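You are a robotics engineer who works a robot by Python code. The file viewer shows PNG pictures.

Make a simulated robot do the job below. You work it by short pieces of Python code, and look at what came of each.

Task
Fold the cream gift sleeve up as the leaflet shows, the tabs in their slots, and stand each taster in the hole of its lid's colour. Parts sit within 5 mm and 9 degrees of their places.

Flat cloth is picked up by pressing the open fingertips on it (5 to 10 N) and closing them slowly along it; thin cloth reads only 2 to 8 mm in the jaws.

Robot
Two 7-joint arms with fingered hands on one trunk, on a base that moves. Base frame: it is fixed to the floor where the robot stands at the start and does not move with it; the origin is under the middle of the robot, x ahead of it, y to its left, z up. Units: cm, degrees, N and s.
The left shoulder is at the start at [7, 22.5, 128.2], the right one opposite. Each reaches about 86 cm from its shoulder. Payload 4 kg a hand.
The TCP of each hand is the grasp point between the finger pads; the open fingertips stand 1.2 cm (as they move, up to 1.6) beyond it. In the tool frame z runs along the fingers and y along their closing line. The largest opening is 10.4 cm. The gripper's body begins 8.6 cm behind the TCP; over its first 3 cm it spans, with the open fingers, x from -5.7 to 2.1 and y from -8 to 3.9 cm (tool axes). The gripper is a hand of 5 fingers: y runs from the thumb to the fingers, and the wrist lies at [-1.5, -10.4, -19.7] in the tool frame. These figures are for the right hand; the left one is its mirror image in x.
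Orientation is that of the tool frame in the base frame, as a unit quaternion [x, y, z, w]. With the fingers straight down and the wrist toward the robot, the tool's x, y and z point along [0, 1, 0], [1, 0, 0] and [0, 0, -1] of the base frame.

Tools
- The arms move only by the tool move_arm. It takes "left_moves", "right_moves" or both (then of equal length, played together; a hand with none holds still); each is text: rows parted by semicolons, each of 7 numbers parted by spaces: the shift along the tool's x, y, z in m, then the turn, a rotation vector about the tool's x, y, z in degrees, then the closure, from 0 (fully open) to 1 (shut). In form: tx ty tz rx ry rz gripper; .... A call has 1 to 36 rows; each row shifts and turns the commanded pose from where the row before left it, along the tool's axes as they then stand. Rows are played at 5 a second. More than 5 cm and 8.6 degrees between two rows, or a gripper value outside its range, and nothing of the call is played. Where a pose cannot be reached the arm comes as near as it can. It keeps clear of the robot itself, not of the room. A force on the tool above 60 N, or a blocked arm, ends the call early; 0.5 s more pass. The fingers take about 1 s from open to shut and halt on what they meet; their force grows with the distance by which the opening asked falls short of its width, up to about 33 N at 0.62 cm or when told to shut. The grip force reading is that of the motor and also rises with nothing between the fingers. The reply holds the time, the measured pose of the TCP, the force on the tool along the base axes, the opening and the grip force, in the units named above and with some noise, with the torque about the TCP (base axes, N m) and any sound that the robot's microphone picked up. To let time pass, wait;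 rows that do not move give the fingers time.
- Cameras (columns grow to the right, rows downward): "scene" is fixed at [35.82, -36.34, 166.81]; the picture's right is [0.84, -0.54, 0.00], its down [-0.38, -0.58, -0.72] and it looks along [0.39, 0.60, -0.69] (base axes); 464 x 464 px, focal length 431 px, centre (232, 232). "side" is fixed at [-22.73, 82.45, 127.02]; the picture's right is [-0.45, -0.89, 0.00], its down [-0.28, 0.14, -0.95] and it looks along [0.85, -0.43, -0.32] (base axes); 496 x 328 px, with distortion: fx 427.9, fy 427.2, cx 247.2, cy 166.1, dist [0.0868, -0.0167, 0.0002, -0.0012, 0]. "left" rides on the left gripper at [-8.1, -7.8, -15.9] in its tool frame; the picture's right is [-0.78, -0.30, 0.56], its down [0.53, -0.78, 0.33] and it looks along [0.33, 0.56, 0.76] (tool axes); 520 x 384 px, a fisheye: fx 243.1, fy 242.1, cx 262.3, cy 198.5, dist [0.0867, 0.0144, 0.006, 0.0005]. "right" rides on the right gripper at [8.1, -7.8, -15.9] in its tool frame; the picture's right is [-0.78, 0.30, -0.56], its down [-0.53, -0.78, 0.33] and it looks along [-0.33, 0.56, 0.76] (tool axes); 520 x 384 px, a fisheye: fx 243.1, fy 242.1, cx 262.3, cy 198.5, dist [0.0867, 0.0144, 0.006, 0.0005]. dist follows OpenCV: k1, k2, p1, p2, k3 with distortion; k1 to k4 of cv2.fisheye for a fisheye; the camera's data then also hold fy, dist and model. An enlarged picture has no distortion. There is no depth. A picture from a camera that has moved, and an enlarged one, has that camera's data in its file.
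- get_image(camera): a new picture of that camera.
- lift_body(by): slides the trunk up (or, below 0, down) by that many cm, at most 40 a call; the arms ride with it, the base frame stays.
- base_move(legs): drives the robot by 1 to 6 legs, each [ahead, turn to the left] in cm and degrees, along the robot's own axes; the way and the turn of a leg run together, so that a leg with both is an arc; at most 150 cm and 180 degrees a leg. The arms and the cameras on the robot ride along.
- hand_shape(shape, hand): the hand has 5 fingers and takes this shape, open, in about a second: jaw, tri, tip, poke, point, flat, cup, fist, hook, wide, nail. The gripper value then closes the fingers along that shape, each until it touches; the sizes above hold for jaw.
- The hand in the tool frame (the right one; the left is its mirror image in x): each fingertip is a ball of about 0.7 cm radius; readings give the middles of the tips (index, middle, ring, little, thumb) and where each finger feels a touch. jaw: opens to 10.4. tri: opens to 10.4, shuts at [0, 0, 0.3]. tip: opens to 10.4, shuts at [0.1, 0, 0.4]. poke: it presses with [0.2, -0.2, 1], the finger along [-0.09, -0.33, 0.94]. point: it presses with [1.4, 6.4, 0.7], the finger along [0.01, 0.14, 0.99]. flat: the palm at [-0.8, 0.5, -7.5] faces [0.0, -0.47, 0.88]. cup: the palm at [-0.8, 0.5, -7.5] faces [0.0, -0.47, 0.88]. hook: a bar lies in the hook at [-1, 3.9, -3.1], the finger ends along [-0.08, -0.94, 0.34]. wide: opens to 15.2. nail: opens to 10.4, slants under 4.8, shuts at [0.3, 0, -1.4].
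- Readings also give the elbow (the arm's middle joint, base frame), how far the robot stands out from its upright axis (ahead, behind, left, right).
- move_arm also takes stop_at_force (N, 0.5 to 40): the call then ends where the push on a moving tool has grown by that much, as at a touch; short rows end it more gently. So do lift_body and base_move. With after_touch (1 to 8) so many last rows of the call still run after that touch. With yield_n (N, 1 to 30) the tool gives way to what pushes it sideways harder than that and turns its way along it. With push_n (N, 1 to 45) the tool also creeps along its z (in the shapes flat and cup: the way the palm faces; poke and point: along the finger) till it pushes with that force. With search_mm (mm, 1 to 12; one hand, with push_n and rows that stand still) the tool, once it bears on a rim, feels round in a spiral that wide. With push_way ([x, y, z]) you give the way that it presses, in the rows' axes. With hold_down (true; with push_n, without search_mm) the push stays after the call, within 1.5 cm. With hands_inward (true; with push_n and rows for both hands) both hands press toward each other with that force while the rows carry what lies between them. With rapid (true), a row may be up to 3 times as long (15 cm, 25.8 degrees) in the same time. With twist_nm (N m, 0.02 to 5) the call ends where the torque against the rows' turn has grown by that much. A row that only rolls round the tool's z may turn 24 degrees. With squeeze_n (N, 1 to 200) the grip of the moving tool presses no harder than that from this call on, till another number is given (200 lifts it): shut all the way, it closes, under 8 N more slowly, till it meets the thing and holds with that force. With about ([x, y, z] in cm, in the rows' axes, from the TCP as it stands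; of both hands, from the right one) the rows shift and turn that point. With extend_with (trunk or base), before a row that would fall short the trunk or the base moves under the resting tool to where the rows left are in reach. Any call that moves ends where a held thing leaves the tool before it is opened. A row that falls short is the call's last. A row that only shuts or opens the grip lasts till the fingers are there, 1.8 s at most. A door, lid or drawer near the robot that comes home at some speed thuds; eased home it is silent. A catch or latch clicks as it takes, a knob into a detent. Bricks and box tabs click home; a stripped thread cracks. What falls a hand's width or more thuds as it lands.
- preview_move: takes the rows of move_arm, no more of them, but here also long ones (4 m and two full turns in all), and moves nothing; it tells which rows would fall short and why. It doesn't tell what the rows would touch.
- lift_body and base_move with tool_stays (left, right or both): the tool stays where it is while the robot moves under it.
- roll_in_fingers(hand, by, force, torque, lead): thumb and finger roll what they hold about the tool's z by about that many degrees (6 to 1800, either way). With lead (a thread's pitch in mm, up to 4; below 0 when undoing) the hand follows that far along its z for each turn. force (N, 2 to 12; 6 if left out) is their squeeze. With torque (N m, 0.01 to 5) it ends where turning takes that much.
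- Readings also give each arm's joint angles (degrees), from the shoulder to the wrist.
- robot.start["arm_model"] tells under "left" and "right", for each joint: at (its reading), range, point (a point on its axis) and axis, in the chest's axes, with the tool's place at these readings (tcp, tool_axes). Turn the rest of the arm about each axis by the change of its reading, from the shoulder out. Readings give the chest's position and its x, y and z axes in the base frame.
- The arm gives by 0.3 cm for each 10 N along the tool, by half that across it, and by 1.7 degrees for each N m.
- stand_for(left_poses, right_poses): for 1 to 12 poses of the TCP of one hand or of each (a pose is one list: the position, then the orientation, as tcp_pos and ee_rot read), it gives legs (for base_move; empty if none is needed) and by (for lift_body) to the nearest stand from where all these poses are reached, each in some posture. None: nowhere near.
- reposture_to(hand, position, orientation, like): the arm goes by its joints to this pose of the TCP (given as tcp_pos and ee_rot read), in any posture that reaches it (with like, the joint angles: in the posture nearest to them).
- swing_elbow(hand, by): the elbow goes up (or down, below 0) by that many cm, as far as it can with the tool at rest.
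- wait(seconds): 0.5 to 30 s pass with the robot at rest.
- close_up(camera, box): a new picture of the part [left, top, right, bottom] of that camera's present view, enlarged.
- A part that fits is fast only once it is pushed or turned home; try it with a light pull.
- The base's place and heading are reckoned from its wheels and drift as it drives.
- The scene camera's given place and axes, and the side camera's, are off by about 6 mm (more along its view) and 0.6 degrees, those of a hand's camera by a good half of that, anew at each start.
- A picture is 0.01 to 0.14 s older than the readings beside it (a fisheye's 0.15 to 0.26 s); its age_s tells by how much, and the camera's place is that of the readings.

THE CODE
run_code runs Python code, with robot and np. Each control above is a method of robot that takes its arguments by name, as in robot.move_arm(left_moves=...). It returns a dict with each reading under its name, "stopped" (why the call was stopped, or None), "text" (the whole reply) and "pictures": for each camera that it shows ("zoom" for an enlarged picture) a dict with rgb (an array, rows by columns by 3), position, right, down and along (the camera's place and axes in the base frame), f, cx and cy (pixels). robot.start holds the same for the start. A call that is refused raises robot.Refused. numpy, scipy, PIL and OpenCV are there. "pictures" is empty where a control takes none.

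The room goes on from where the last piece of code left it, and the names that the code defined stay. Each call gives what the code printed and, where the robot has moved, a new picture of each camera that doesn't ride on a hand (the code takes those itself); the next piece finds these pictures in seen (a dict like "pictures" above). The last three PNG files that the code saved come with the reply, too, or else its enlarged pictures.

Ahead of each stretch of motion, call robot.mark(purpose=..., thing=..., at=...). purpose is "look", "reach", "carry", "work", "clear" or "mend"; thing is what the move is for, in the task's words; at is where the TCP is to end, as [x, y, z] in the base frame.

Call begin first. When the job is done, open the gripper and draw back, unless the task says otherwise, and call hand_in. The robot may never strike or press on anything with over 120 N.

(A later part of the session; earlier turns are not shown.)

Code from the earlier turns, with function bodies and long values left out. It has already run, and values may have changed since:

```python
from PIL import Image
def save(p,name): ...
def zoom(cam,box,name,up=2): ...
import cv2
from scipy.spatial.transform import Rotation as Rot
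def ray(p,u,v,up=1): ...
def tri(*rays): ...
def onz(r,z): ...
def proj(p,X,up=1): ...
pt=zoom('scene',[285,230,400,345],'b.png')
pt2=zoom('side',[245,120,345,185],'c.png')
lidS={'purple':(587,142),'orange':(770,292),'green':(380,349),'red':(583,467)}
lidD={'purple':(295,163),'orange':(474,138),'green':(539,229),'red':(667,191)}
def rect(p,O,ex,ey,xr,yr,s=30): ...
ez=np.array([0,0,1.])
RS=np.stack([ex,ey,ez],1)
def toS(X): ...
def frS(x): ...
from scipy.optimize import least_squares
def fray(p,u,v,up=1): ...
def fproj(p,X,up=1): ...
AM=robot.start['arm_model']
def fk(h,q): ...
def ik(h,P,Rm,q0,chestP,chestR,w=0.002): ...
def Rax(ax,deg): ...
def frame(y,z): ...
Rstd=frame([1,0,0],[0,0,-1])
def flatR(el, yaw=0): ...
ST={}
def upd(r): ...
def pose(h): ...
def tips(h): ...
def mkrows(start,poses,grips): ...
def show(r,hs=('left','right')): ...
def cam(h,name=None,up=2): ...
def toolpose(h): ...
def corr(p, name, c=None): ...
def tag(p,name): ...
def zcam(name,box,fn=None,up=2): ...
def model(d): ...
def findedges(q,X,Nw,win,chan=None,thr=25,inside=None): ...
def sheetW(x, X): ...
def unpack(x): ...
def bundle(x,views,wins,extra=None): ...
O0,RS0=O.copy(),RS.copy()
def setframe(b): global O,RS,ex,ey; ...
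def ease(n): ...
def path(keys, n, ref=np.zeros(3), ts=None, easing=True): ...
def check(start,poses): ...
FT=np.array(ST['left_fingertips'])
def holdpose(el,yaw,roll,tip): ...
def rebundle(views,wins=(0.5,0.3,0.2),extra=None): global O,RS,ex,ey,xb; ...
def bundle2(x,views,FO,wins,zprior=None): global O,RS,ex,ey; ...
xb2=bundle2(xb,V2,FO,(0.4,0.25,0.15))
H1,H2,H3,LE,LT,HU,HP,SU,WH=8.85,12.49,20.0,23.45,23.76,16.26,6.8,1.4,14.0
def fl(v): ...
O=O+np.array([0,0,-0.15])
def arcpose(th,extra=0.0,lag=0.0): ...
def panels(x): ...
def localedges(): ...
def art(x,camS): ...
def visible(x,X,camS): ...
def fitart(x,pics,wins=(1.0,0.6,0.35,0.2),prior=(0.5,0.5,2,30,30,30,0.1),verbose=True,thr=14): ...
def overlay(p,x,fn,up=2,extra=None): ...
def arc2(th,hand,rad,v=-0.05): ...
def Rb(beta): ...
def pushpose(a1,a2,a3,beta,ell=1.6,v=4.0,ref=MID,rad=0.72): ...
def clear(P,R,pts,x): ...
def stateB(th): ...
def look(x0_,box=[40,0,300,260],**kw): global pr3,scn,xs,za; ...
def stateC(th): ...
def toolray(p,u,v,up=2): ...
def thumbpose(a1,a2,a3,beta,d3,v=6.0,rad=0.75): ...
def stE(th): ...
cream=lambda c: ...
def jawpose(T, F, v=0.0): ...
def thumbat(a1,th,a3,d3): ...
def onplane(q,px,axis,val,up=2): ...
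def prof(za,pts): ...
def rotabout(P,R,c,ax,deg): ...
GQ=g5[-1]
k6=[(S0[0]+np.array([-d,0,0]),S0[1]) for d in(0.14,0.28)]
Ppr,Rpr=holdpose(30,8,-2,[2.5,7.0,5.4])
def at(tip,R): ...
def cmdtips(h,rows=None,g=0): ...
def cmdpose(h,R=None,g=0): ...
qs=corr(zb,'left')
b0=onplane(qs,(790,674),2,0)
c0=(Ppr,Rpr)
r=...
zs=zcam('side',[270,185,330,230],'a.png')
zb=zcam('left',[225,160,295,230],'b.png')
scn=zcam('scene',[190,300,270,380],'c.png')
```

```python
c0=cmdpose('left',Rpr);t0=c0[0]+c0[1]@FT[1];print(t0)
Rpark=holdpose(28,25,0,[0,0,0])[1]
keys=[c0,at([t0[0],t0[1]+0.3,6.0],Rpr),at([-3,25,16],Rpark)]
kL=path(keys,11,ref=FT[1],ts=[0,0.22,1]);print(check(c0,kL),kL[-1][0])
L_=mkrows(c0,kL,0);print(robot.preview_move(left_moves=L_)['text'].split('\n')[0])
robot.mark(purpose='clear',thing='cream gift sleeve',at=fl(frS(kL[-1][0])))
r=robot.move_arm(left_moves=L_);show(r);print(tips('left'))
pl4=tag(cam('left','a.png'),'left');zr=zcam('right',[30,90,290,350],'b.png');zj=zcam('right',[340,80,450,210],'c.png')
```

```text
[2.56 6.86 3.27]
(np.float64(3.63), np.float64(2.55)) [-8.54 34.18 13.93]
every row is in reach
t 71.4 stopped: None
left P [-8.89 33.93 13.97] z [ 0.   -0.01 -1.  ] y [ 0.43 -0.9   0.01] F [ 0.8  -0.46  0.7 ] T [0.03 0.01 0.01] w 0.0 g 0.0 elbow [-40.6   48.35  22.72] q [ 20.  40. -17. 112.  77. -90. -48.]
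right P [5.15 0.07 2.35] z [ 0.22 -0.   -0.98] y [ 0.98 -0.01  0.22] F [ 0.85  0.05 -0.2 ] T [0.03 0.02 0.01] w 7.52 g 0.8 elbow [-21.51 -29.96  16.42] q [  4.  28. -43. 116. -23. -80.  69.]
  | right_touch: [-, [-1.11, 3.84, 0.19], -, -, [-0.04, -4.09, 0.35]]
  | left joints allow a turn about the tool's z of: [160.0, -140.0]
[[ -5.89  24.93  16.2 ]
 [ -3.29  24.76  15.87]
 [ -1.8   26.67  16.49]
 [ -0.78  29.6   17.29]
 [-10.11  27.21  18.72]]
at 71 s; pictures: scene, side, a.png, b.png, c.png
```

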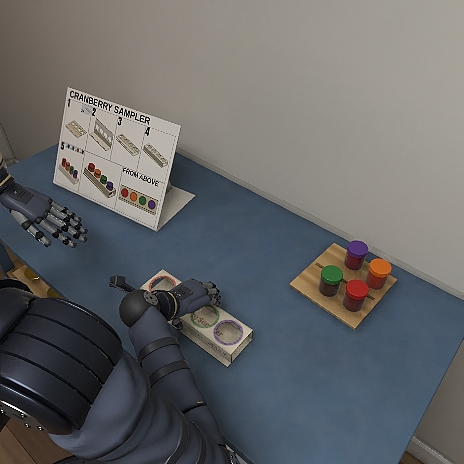

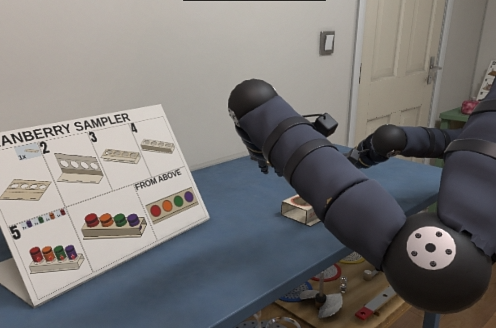

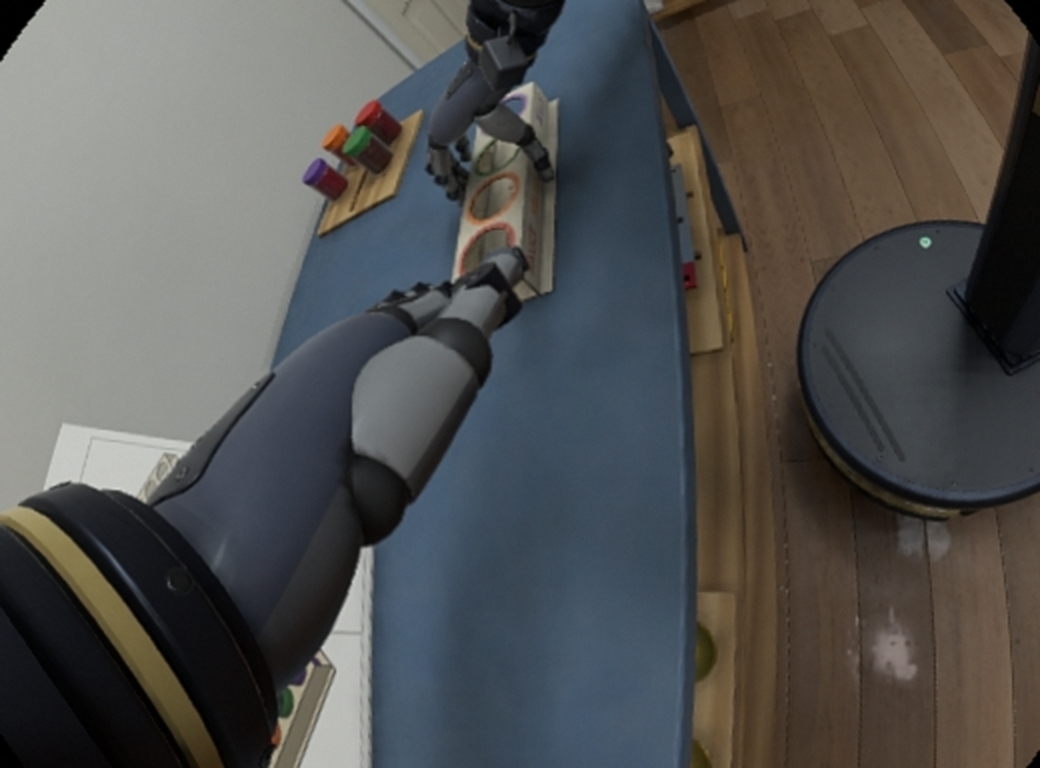

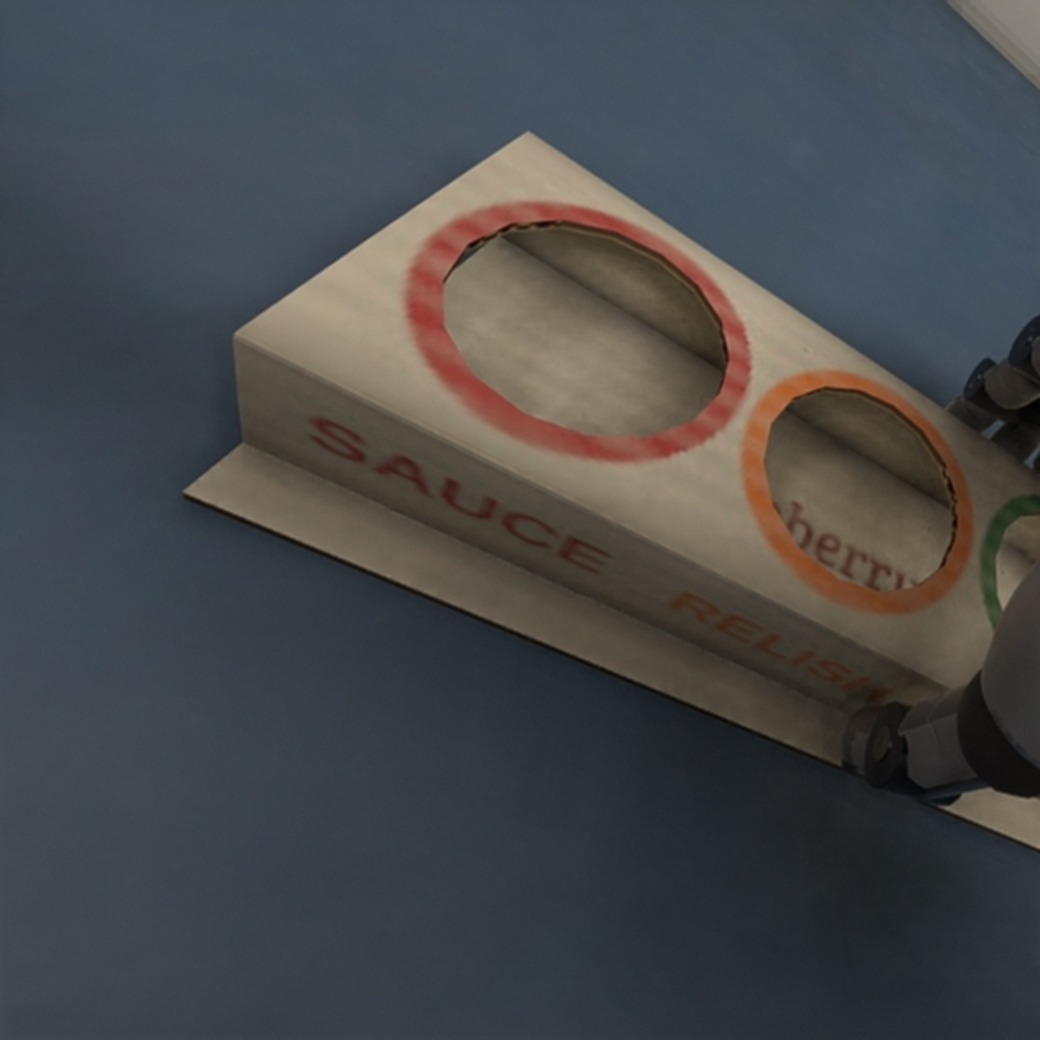

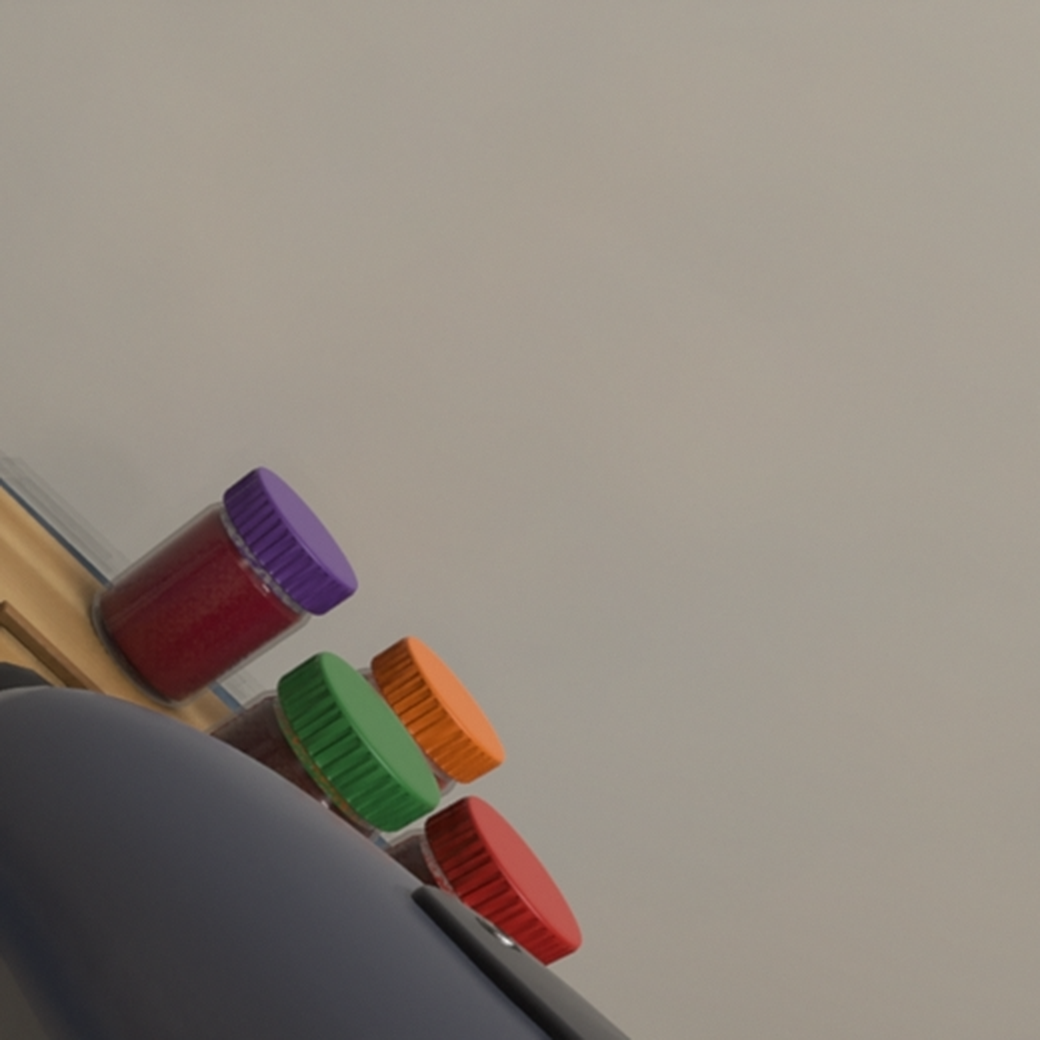

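```python
tag(pt,'scene');tag(pt2,'side')
DRIFT=np.zeros(3)
def cq(p):
    q=corr(p,p['name'])
    if p['name'] in('scene','side'): q['position']=q['position']+DRIFT
    return q
DRIFT=RS0@np.r_[xb2[4:6]-xb2[0:2],0];print(DRIFT)
lidR={'purple':(303,530),'green':(381,727),'orange':(456,700),'red':(524,873)}
JAR={}
for k in lidS:
    X,e=tri(fray(cq(pt),*lidS[k],up=2),fray(cq(pt2),*lidD[k],up=2),fray(cq(zj),*lidR[k],up=2));JAR[k]=toS(X);print(k,JAR[k],np.round(e,2))
for a,b in [((396,103),(56,367)),((37,436),(465,508)),((563,796),(846,386))]: print('tray',toS(tri(ray(cq(pt),*a,up=2),ray(cq(pt2),*b,up=2))[0]))
# diameters from the side zoom
q=cq(pt2)
for nme,a,b,k in[('lid',(223,180),(368,180),'purple'),('glass',(223,290),(365,290),'purple'),('lid',(461,250),(616,250),'green'),('glass',(459,360),(610,360),'green')]:
    d=(frS(JAR[k]-[0,0,0.8 if nme=='lid' else 4])-q['position'])@q['along'];rr=fray(q,*a,up=2)[1];r2=fray(q,*b,up=2)[1]
    print(nme,k,np.arccos(rr@r2)*np.linalg.norm(frS(JAR[k]-[0,0,0.8 if nme=='lid' else 4])-q['position']))
```

```text
[0.18 0.09 0.  ]
purple [ 43.17 -20.77   7.16] [0.06 0.1  0.14]
orange [ 41.   -27.93   7.24] [0.07 0.09 0.16]
green [ 31.61 -20.17   7.23] [0.04 0.05 0.08]
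red [ 31.45 -26.84   7.24] [0.06 0.11 0.16]
tray [ 47.22 -12.89   0.62]
tray [ 27.42 -11.72   0.53]
tray [ 26.24 -30.5    0.63]
lid purple 5.089287826721352
glass purple 5.019055809652202
lid green 5.111455432658574
glass green 5.016351272798586
at 71 s; pictures: none, as the robot has not moved
```

```python
cP=toS(ST['chest position']);cR=RS.T@np.array(ST['chest axes']).T;print(cP,np.degrees(np.arctan2(cR[1,0],cR[0,0])))
def Ry(yaw): return Rax(ez,yaw)@Rstd
rg=np.array(AM['right']['range'])
def margin(P,R,cz):
    c=np.array([cP[0],cP[1],cz]);best=None
    for q0 in([20,25,-30,110,0,-95,50],[50,50,-55,120,35,-95,70],[60,45,-50,50,50,-55,15]):
        q,e,el,wr=ik('right',np.array(P,float),R,np.array(q0,float),c,cR)
        m=np.minimum(q-rg[:,0],rg[:,1]-q).min() if e<0.05 else -e
        if best is None or m>best[0]: best=(m,q,el)
    return best
for dz in(0,-8,-12):
    print('trunk',dz)
    for nme,P in[('purple',JAR['purple']+[0,0,-0.7]),('purple up',JAR['purple']+[0,0,2]),('orange',JAR['orange']+[0,0,-0.7])]:
        print(' ',nme,[(y,round(margin(P,Ry(y),cP[2]+dz)[0],1)) for y in(-12,0,15)])
    for v in(10.2,3.4,-3.4,-10.2):
        print('  hole',v,[(y,round(margin([5,v,11],Ry(y),cP[2]+dz)[0],1)) for y in(0,15,30)])
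```

```text
[-43.15   1.36  46.04] 19.009170830605175
trunk 0
  purple [(-12, np.float64(-0.8)), (0, np.float64(-1.0)), (15, np.float64(-1.8))]
  purple up [(-12, np.float64(-0.1)), (0, np.float64(-0.3)), (15, np.float64(-1.1))]
  orange [(-12, np.float64(19.7)), (0, np.float64(11.3)), (15, np.float64(-1.0))]
  hole 10.2 [(0, np.float64(11.4)), (15, np.float64(22.3)), (30, np.float64(27.0))]
  hole 3.4 [(0, np.float64(14.3)), (15, np.float64(19.7)), (30, np.float64(19.6))]
  hole -3.4 [(0, np.float64(14.6)), (15, np.float64(13.8)), (30, np.float64(14.8))]
  hole -10.2 [(0, np.float64(10.3)), (15, np.float64(10.7)), (30, np.float64(12.8))]
trunk -8
  purple [(-12, np.float64(26.3)), (0, np.float64(24.2)), (15, np.float64(-0.1))]
  purple up [(-12, np.float64(30.3)), (0, np.float64(28.6)), (15, np.float64(17.3))]
  orange [(-12, np.float64(37.5)), (0, np.float64(34.4)), (15, np.float64(23.3))]
  hole 10.2 [(0, np.float64(1.4)), (15, np.float64(12.3)), (30, np.float64(21.6))]
  hole 3.4 [(0, np.float64(3.7)), (15, np.float64(13.9)), (30, np.float64(13.8))]
  hole -3.4 [(0, np.float64(8.4)), (15, np.float64(7.5)), (30, np.float64(8.6))]
  hole -10.2 [(0, np.float64(3.7)), (15, np.float64(4.2)), (30, np.float64(6.5))]
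trunk -12
  purple [(-12, np.float64(31.7)), (0, np.float64(30.1)), (15, np.float64(19.9))]
  purple up [(-12, np.float64(33.8)), (0, np.float64(32.3)), (15, np.float64(23.3))]
  orange [(-12, np.float64(41.3)), (0, np.float64(38.6)), (15, np.float64(29.4))]
  hole 10.2 [(0, np.float64(0.0)), (15, np.float64(7.7)), (30, np.float64(19.0))]
  hole 3.4 [(0, np.float64(0.0)), (15, np.float64(11.0)), (30, np.float64(12.3))]
  hole -3.4 [(0, np.float64(4.8)), (15, np.float64(6.0)), (30, np.float64(7.0))]
  hole -10.2 [(0, np.float64(2.1)), (15, np.float64(2.5)), (30, np.float64(4.9))]
at 71 s; pictures: none, as the robot has not moved
```

```python
S0=k6[-1];c0=cmdpose('right',None,GQ);print(S0[0],c0[0],pose('right')[0])
sr_=(c0[0],S0[1])
kk=[(sr_[0]+[0,0,0.1],sr_[1])]+path([(sr_[0]+[0,0,0.1],sr_[1]),(sr_[0]+[0.1,0,3.8],Rb(-9)),(np.array([9.0,-4.5,13.0]),Ry(0))],9,ts=[0,0.38,1])
gg=[0.12,0.03]+[0]*8;print(check(sr_,kk))
robot.mark(purpose='clear',thing='cream gift sleeve',at=fl(frS(kk[-1][0])))
r=robot.move_arm(right_moves=mkrows(sr_,kk,gg));show(r,['right'])
r=robot.hand_shape(shape='tri',hand='right');upd(r);print(ST['right_fingertips'])
pr5=tag(cam('right'),'right');zr5=zcam('right',[90,150,300,360],'a.png');zs=zcam('side',[270,185,330,230],'b.png');scn=zcam('scene',[130,250,270,390],'c.png');zl5=zcam('left',[190,30,330,170])
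```

```text
[5.12 0.05 2.6 ] [5.26 0.04 2.36] [5.15 0.07 2.35]
(np.float64(2.09), np.float64(2.17))
t 73.9 stopped: None
right P [ 9.16 -4.57 12.91] z [-0.01  0.   -1.  ] y [ 1.   -0.   -0.01] F [-0.48  0.15  0.5 ] T [0.   0.   0.01] w 9.64 g 0.1 elbow [-14.73 -30.38  19.12] q [ 16.  32. -26. 125.   8. -99.  52.]
  | right joints allow a turn about the tool's z of: [50.0, -250.0]
[[0.81, 5.67, 0.23], [-0.96, 5.88, 0.34], [-2.58, -0.72, -5.09], [-3.65, -0.93, -5.51], [0.0, -5.96, 0.12]]
at 77 s; pictures: scene, side, a.png, b.png, c.png
```

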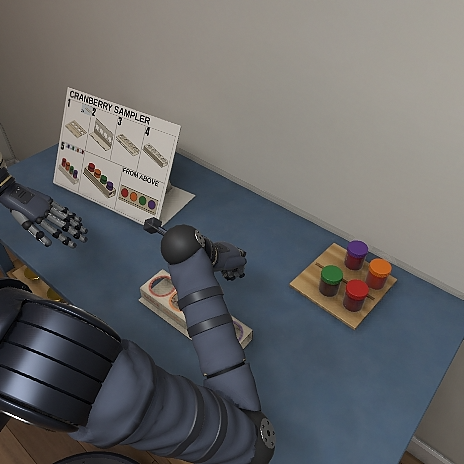

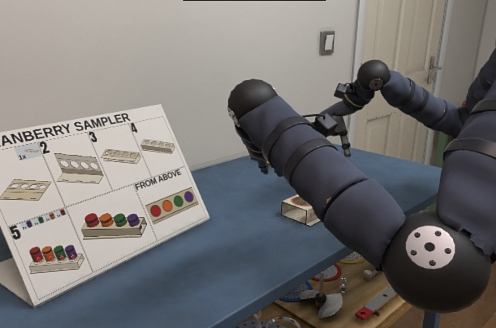

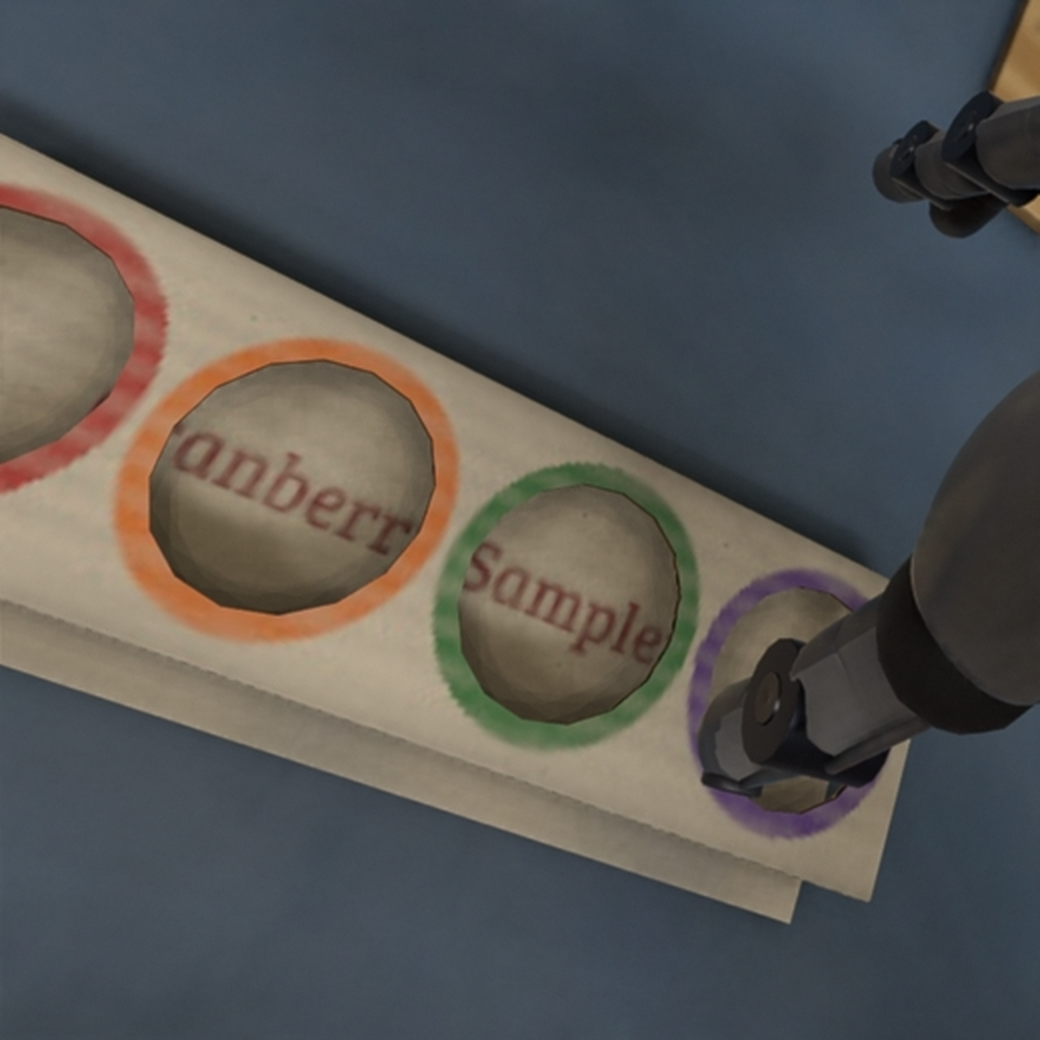

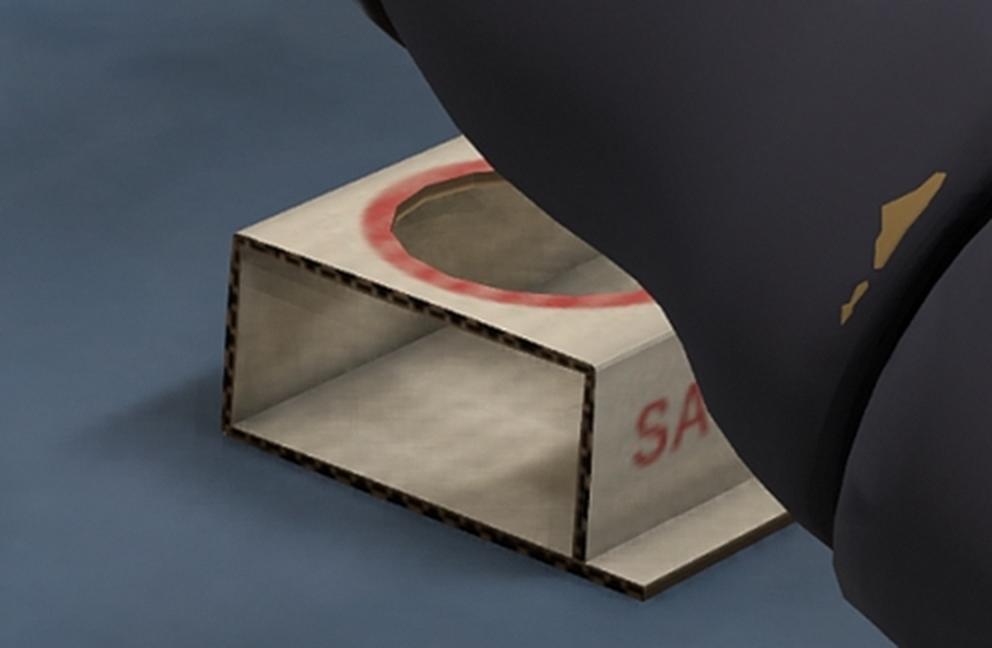

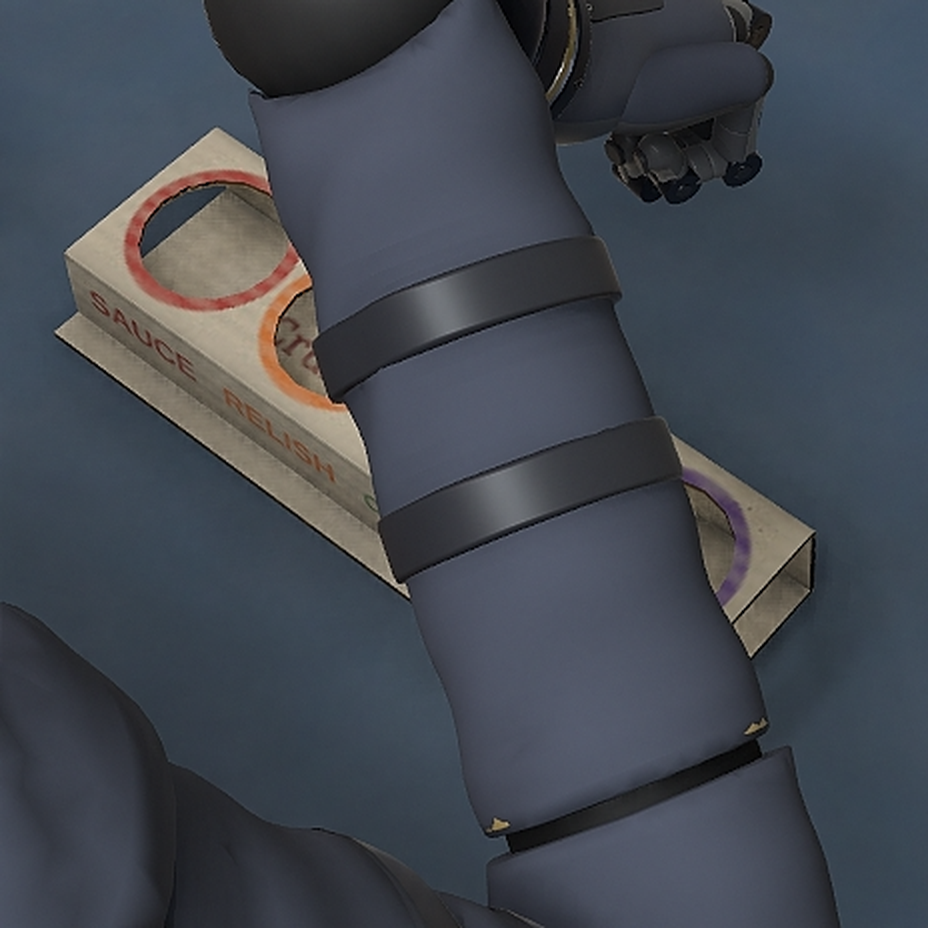

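```python
HC=H1-(HU-H2);WT=3.58;print(HC)
HV={'red':1.5*HP,'orange':0.5*HP,'green':-0.5*HP,'purple':-1.5*HP}
def chroma(img):
    n=img/(img.sum(-1,keepdims=True)+12);return np.linalg.norm(n-np.array([0.365,0.338,0.29]),axis=-1)*600
def holepts(x,k,rr,n=32,poly=False):
    a=(np.arange(16)+.5)*np.pi/8 if poly else np.arange(n)*2*np.pi/n
    N=np.c_[np.cos(a),np.sin(a),0*a];Rz=Rax(ez,x[2]+1e-9)
    return (np.array([HC,HV[k],WT+x[3]])+rr*N-[HC,0,0])@Rz.T+[HC+x[0],x[1],0],N@Rz.T
def ringcol(k):
    return {'red':lambda c:c[0]>1.45*c[1] and c[1]<1.25*c[2],'orange':lambda c:c[0]>1.3*c[1] and c[1]>1.25*c[2],'green':lambda c:c[1]>1.12*c[0] and c[1]>1.1*c[2],'purple':lambda c:c[2]>1.2*c[1] and c[0]>1.05*c[1]}[k]
def fitholes(x,pics,keys=HV,wins=(0.45,0.25,0.15),inner=True,prior=(1,1,3,0.3,0.1)):
    x=np.array(x,float);xp=x.copy();qs=[cq(p) for p in pics]
    for win in wins:
        E=[]
        for q in qs:
            for k in keys:
                for typ in((0,1) if inner else (0,)):
                    X,N=holepts(x,k,x[4] if typ==0 else 2.68,poly=typ==1);Xw=O+X@RS.T
                    if ((Xw-q['position'])@q['along']).min()<2: continue
                    i,e,n=findedges(q,Xw,(N if typ==0 else -N)@RS.T,max(1.5,win*q['f']/np.linalg.norm(Xw.mean(0)-q['position'])),chan=chroma,thr=18,inside=ringcol(k))
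                    if len(i)>2: E.append((q,k,typ,i,e,n))
        def f(x):
            res=[(x-xp)/np.array(prior)]
            for q,k,typ,i,e,n in E:
                X,_=holepts(x,k,x[4] if typ==0 else 2.68,poly=typ==1);Xw=O+X[i]@RS.T
                rr=np.sum((fproj(q,Xw)-e)*n,1)*np.linalg.norm(Xw-q['position'],axis=1)/q['f']/0.04;res.append(np.sign(rr)*np.sqrt(2*np.log1p(rr**2/2))*0.6)
            return np.concatenate(res)
        s=least_squares(f,x);x=s.x
    print('du dv yaw dw ro',np.round(x,3),'sd',np.sqrt(np.diag(np.linalg.inv(s.jac.T@s.jac))),[(k[0],t,len(i)) for _,k,t,i,_,_ in E],'med',round(float(np.median(abs(s.fun[5:]))/0.6*0.04),3))
    return x
def hole(x,k): return holepts(x,k,0)[0][0]
def ovl(p,sets,fn,up=2):
    q=cq(p);im=np.array(Image.fromarray(p['rgb']).resize((p['rgb'].shape[1]*up,p['rgb'].shape[0]*up),Image.LANCZOS))
    for X,col in sets:
        for a in fproj(q,O+np.array(X)@RS.T,up):
            if abs(a).max()<5000: cv2.circle(im,(int(round(a[0])),int(round(a[1]))),2,col,-1)
    Image.fromarray(im).save(fn)
xh=fitholes([0,0,0,0,3.2],[zr5,pr5],wins=(0.5,0.3,0.2,0.15))
xh2=fitholes(xh,[scn]);xh3=fitholes(xh,[zl5])
ovl(zr5,[(holepts(xh,k,2.68,poly=True)[0],(255,255,0)) for k in HV]+[(holepts(xh,k,xh[4])[0],(0,255,255)) for k in HV],'a.png')
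print({k:hole(xh,k) for k in HV})
```

```text
5.079999999999998
du dv yaw dw ro [ 0.09 -0.04  1.01  0.01  3.21] sd [0.01 0.01 0.05 0.02 0.01] [('r', 0, 14), ('r', 1, 6), ('o', 0, 32), ('o', 1, 16), ('g', 0, 18), ('g', 1, 5), ('p', 0, 19), ('p', 1, 7), ('r', 0, 32), ('r', 1, 16), ('o', 0, 32), ('o', 1, 16), ('g', 0, 30), ('g', 1, 5), ('p', 0, 18), ('p', 1, 9)] med 0.028
du dv yaw dw ro [ 0.11 -0.11  1.01  0.01  3.2 ] sd [0.08 0.08 0.12 0.14 0.02] [('r', 0, 26), ('r', 1, 12), ('o', 0, 13), ('o', 1, 7), ('p', 0, 9), ('p', 1, 4)] med 0.021
du dv yaw dw ro [ 0.23 -0.04  1.2  -0.09  3.2 ] sd [0.04 0.07 0.08 0.04 0.01] [('r', 0, 20), ('r', 1, 6), ('o', 0, 32), ('o', 1, 16), ('g', 0, 26), ('g', 1, 6), ('p', 0, 31), ('p', 1, 8)] med 0.016
{'red': array([ 4.99, 10.16,  3.59]), 'orange': array([5.11, 3.36, 3.59]), 'green': array([ 5.23, -3.44,  3.59]), 'purple': array([  5.35, -10.24,   3.59])}
at 77 s; pictures: a.png
```

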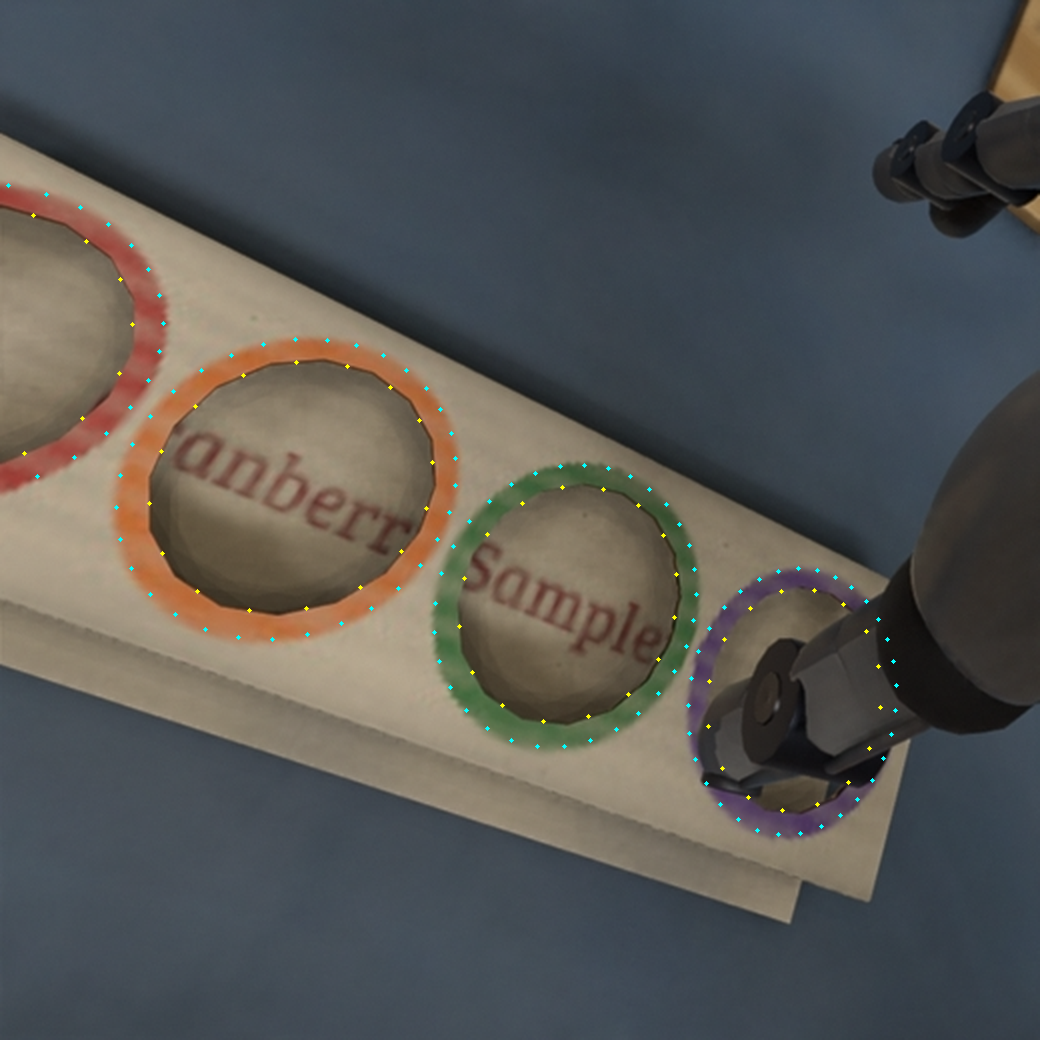

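```python
S0=kk[-1];c0=cmdpose('right',None,0);print(c0[0],pose('right')[0])
GO=0.27;YP=-5
sr_=(pose('right')[0],S0[1]);hov=JAR['red']+[0,0,3.0+8]
kk=path([sr_,(hov,Ry(YP))],11);print(check(sr_,kk))
robot.mark(purpose='reach',thing='red taster',at=fl(frS(JAR['red']+[0,0,-0.7])))
r=robot.move_arm(right_moves=mkrows(sr_,kk,list(np.linspace(0,GO,8))+[GO]*3),squeeze_n=12);upd(r);print(r['stopped'])
r=robot.lift_body(by=-8);show(r);print(ST['right_fingertips'],ST['chest position'])
zj=zcam('right',[190,130,350,290],'a.png');pr6=tag(cam('right','b.png'),'right')
```

```text
[ 9.05 -4.59 13.19] [ 9.17 -4.57 12.89]
(np.float64(3.91), np.float64(0.61))
None
t 82.9 stopped: None
left P [-8.77 33.91  6.11] z [ 0. -0. -1.] y [ 0.43 -0.9   0.  ] F [ 0.01 -0.32 -0.2 ] T [-0.01  0.   -0.03] w 0.0 g 0.1 elbow [-40.65  47.77  14.37] q [ 20.  40. -17. 112.  77. -90. -48.]
right P [ 31.61 -26.98  10.22] z [-0.01  0.01 -1.  ] y [ 1.   -0.09 -0.01] F [0.76 0.08 0.5 ] T [0.02 0.04 0.  ] w 7.68 g 0.0 elbow [ -7.31 -35.19  20.44] q [ 36.  46. -10.  79.  33. -76.  22.]
[[0.93, 4.57, 0.41], [-0.93, 4.45, 0.41], [-2.52, -0.66, -5.5], [-3.55, -0.86, -6.22], [-0.09, -4.53, 0.35]] [14.47, 4.69, 120.43]
at 83 s; pictures: scene, side, a.png, b.png
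```

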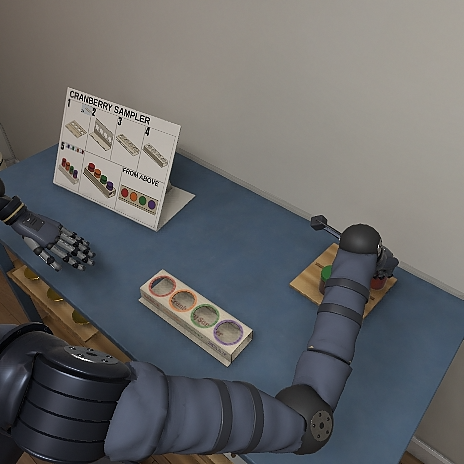

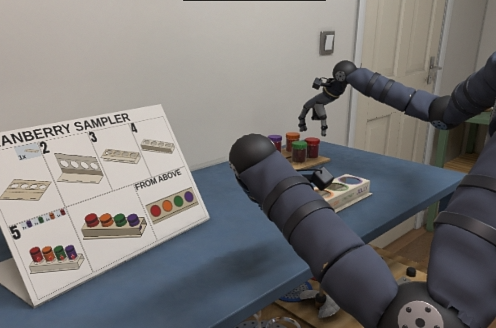

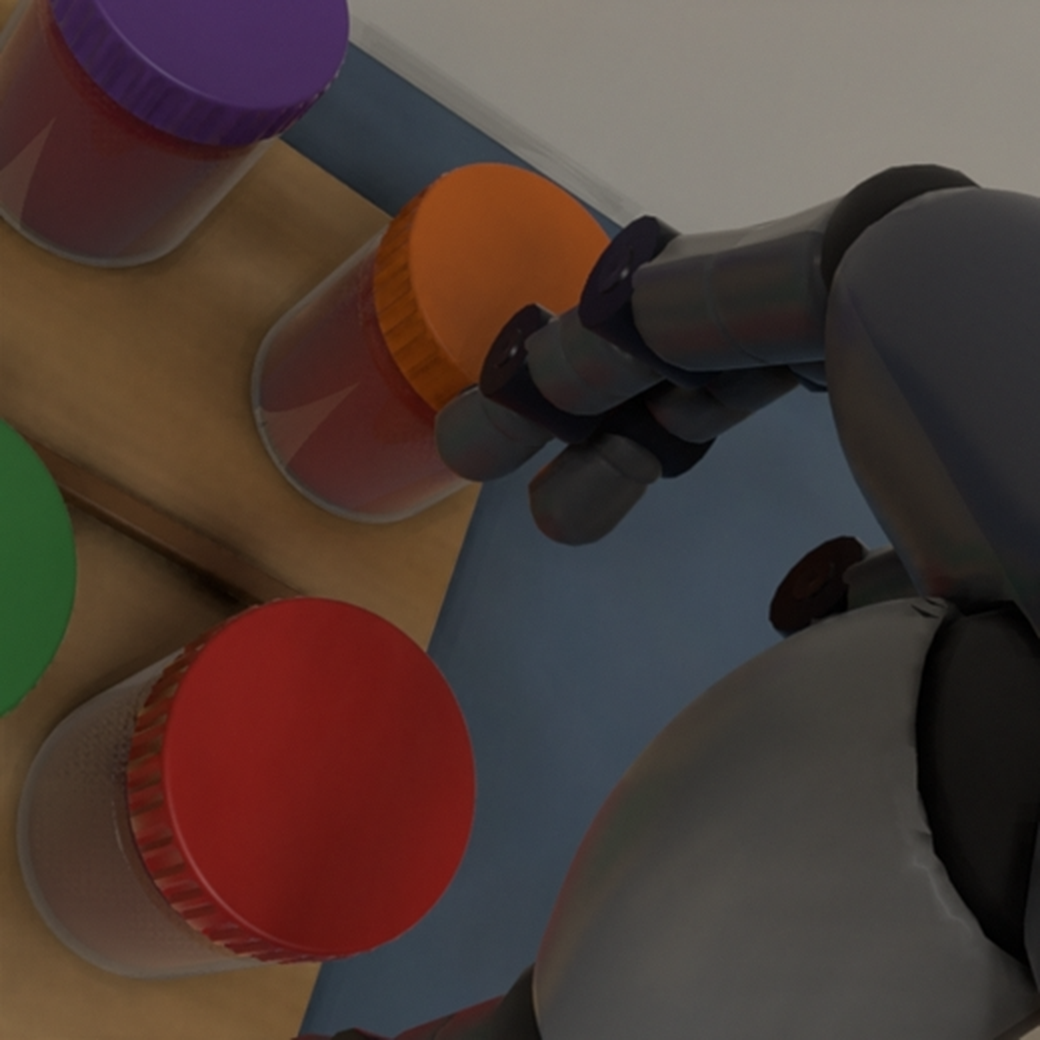

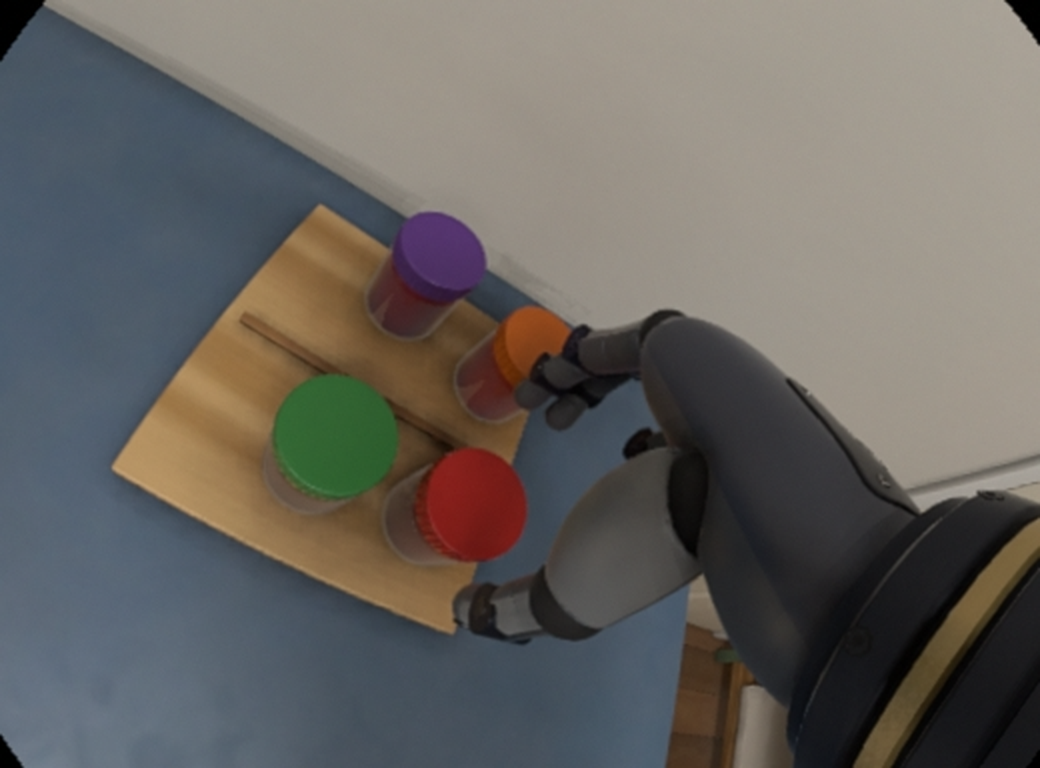

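```python
def lidchan(k):
    def f(img):
        R_,G_,B_=img[...,0],img[...,1],img[...,2];s=img.sum(-1)+10
        return 400*{'red':(R_-np.maximum(G_,B_)*1.3)/s,'green':(G_-np.maximum(R_,B_))/s*1.5,'orange':(R_-B_*2)/s,'purple':(np.minimum(B_,R_*1.3)-G_)/s*2}[k]
    return f
lidcol={'red':lambda c:c[0]>2.3*c[1],'green':lambda c:c[1]>1.4*c[0],'orange':lambda c:c[0]>3.2*c[2] and c[0]>1.5*c[1] and c[1]>1.6*c[2],'purple':lambda c:c[2]>1.5*c[1]}
AN=np.arange(48)*2*np.pi/48;CIR=np.c_[np.cos(AN),np.sin(AN),0*AN];LH=1.35;JH=6.6
def lidpts(x,cS):
    # x: u,v,w of the lid's top, radius, tilt about u, tilt about v
    Q=Rot.from_rotvec(np.radians([x[4],x[5],0])).as_matrix();N=CIR@Q.T;top=x[:3]+x[3]*N
    far=np.sum((cS-top)*N,1)<0
    return np.where(far[:,None],top-0.04*Q[:,2],top-LH*Q[:,2]),N,far
def fitlid(k,x,pics,wins=(0.6,0.3,0.15),prior=(1,1,0.5,0.05,0.01,0.01),near=False,quiet=False):
    x=np.array(x,float);xp=x.copy();qs=[cq(p) for p in pics]
    for win in wins:
        E=[]
        for q in qs:
            cS=toS(q['position']);X,N,far=lidpts(x,cS);Xw=O+X@RS.T;sel=np.where(far|near)[0]
            i,e,n=findedges(q,Xw[sel],N[sel]@RS.T,max(1.5,win*q['f']/np.linalg.norm(x[:3]-cS)),chan=lidchan(k),thr=25,inside=lidcol[k]);E.append((sel[i],e,n,far))
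        def f(x):
            res=[(x-xp)/np.array(prior)]
            for q,(i,e,n,far) in zip(qs,E):
                if len(i)==0: continue
                cS=toS(q['position']);Q=Rot.from_rotvec(np.radians([x[4],x[5],0])).as_matrix();X=x[:3]+x[3]*CIR@Q.T-np.where(far,0.04,LH)[:,None]*Q[:,2]
                rr=np.sum((fproj(q,O+X[i]@RS.T)-e)*n,1)*np.linalg.norm(x[:3]-cS)/q['f']/0.04;res.append(np.sign(rr)*np.sqrt(2*np.log1p(rr**2/2))*0.6)
            return np.concatenate(res)
        s=least_squares(f,x);x=s.x
    if not quiet: print(k,x,'sd',np.sqrt(np.diag(np.linalg.inv(s.jac.T@s.jac))),[len(e[0]) for e in E],'med',round(float(np.median(abs(s.fun[6:]))/0.6*0.04),3))
    return x
def jarsets(x):
    Q=Rot.from_rotvec(np.radians([x[4],x[5],0])).as_matrix();N=CIR@Q.T
    return [(x[:3]+x[3]*N,(255,255,0)),(x[:3]+x[3]*N-LH*Q[:,2],(0,255,255)),(x[:3]+2.5*N-JH*Q[:,2],(255,255,255))]
zj2=zcam('right',[120,90,300,290])
XJ={}
for k in JAR:
    XJ[k]=fitlid(k,np.r_[JAR[k],2.55,0,0],[zj2,pt,pt2],near=False,prior=(1,1,.5,.2,.01,.01))
    fitlid(k,XJ[k],[zj2],near=True,prior=(1,1,0.02,0.05,.01,.01))
ovl(zj2,sum([jarsets(XJ[k]) for k in JAR],[]),'a.png')
```

```text
purple [ 43.24 -20.78   7.27   2.49  -0.    -0.  ] sd [0.03 0.01 0.02 0.02 0.01 0.01] [26, 24, 24] med 0.008
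purple [ 43.25 -20.78   7.27   2.48  -0.    -0.  ] sd [0.03 0.01 0.02 0.01 0.01 0.01] [48] med 0.009
orange [ 40.95 -27.95   7.43   2.53   0.     0.  ] sd [0.08 0.02 0.07 0.03 0.01 0.01] [13, 22, 0] med 0.008
orange [ 40.95 -27.95   7.43   2.51   0.     0.  ] sd [0.04 0.04 0.02 0.03 0.01 0.01] [27] med 0.021
green [ 31.63 -20.17   7.33   2.49   0.    -0.  ] sd [0.03 0.01 0.03 0.02 0.01 0.01] [29, 24, 10] med 0.014
green [ 31.61 -20.16   7.33   2.49   0.    -0.  ] sd [0.02 0.01 0.02 0.01 0.01 0.01] [41] med 0.006
red [ 31.49 -26.85   7.29   2.51   0.    -0.  ] sd [0.02 0.02 0.02 0.02 0.01 0.01] [27, 25, 23] med 0.018
red [ 31.48 -26.89   7.29   2.49   0.    -0.  ] sd [0.02 0.02 0.02 0.01 0.01 0.01] [46] med 0.008
at 83 s; pictures: a.png
```

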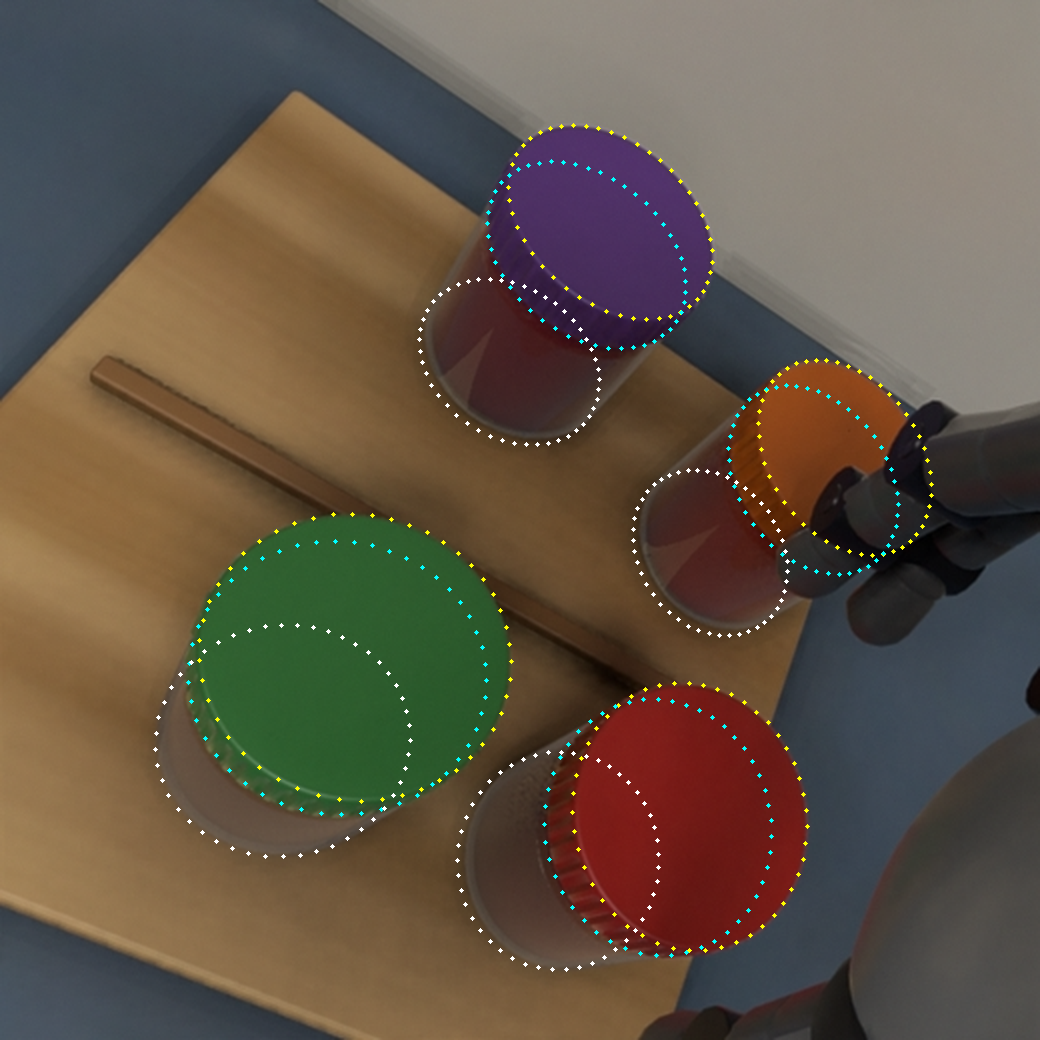

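```python
for k in JAR: JAR[k]=XJ[k][:3].copy();JAR[k][2]=7.3
def grasp(k,yaw=YP):
    sr_=pose('right');tg=JAR[k]+[0,0,-0.47]
    kk=path([sr_,(tg+[0,0,1.4],Ry(yaw)),(tg,Ry(yaw))],5);gg=[GO,GO,GO,0.33,0.39]
    r=robot.move_arm(right_moves=mkrows(sr_,kk+[kk[-1]],gg+[1.0]),squeeze_n=12);show(r,['right']);print(tg,ST['right_fingertips'])
    return kk[-1]
S0=grasp('red')
zg=zcam('right',[190,170,340,320],'a.png')
xg=fitlid('red',np.r_[JAR['red'],2.5,0,0],[zg],near=True,prior=(1,1,.3,.01,2,2));ovl(zg,jarsets(xg),'a.png')
```

```text
t 86.2 stopped: None
right P [ 31.39 -26.83   6.79] z [-0.  0. -1.] y [ 1.   -0.09 -0.  ] F [0.63 0.01 0.5 ] T [-0.03 -0.01  0.03] w 4.16 g 12.1 elbow [ -8.17 -34.88  19.18] q [ 32.  45. -10.  78.  32. -72.  23.]
  | right_touch: [[0.76, 2.37, 0.42], [-0.85, 2.26, 0.47], -, -, [0.12, -2.54, 0.28]]
  | right joints allow a turn about the tool's z of: [100.0, -80.0]
[ 31.49 -26.85   6.83] [[0.92, 2.86, 0.42], [-0.9, 2.8, 0.45], [-2.55, -0.64, -6.37], [-3.57, -0.63, -6.8], [0.01, -3.01, 0.34]]
red [ 31.27 -26.93   6.97   2.5   -0.16   0.09] sd [0.05 0.06 0.12 0.01 1.4  1.52] [39] med 0.009
at 86 s; pictures: scene, side, a.png
```

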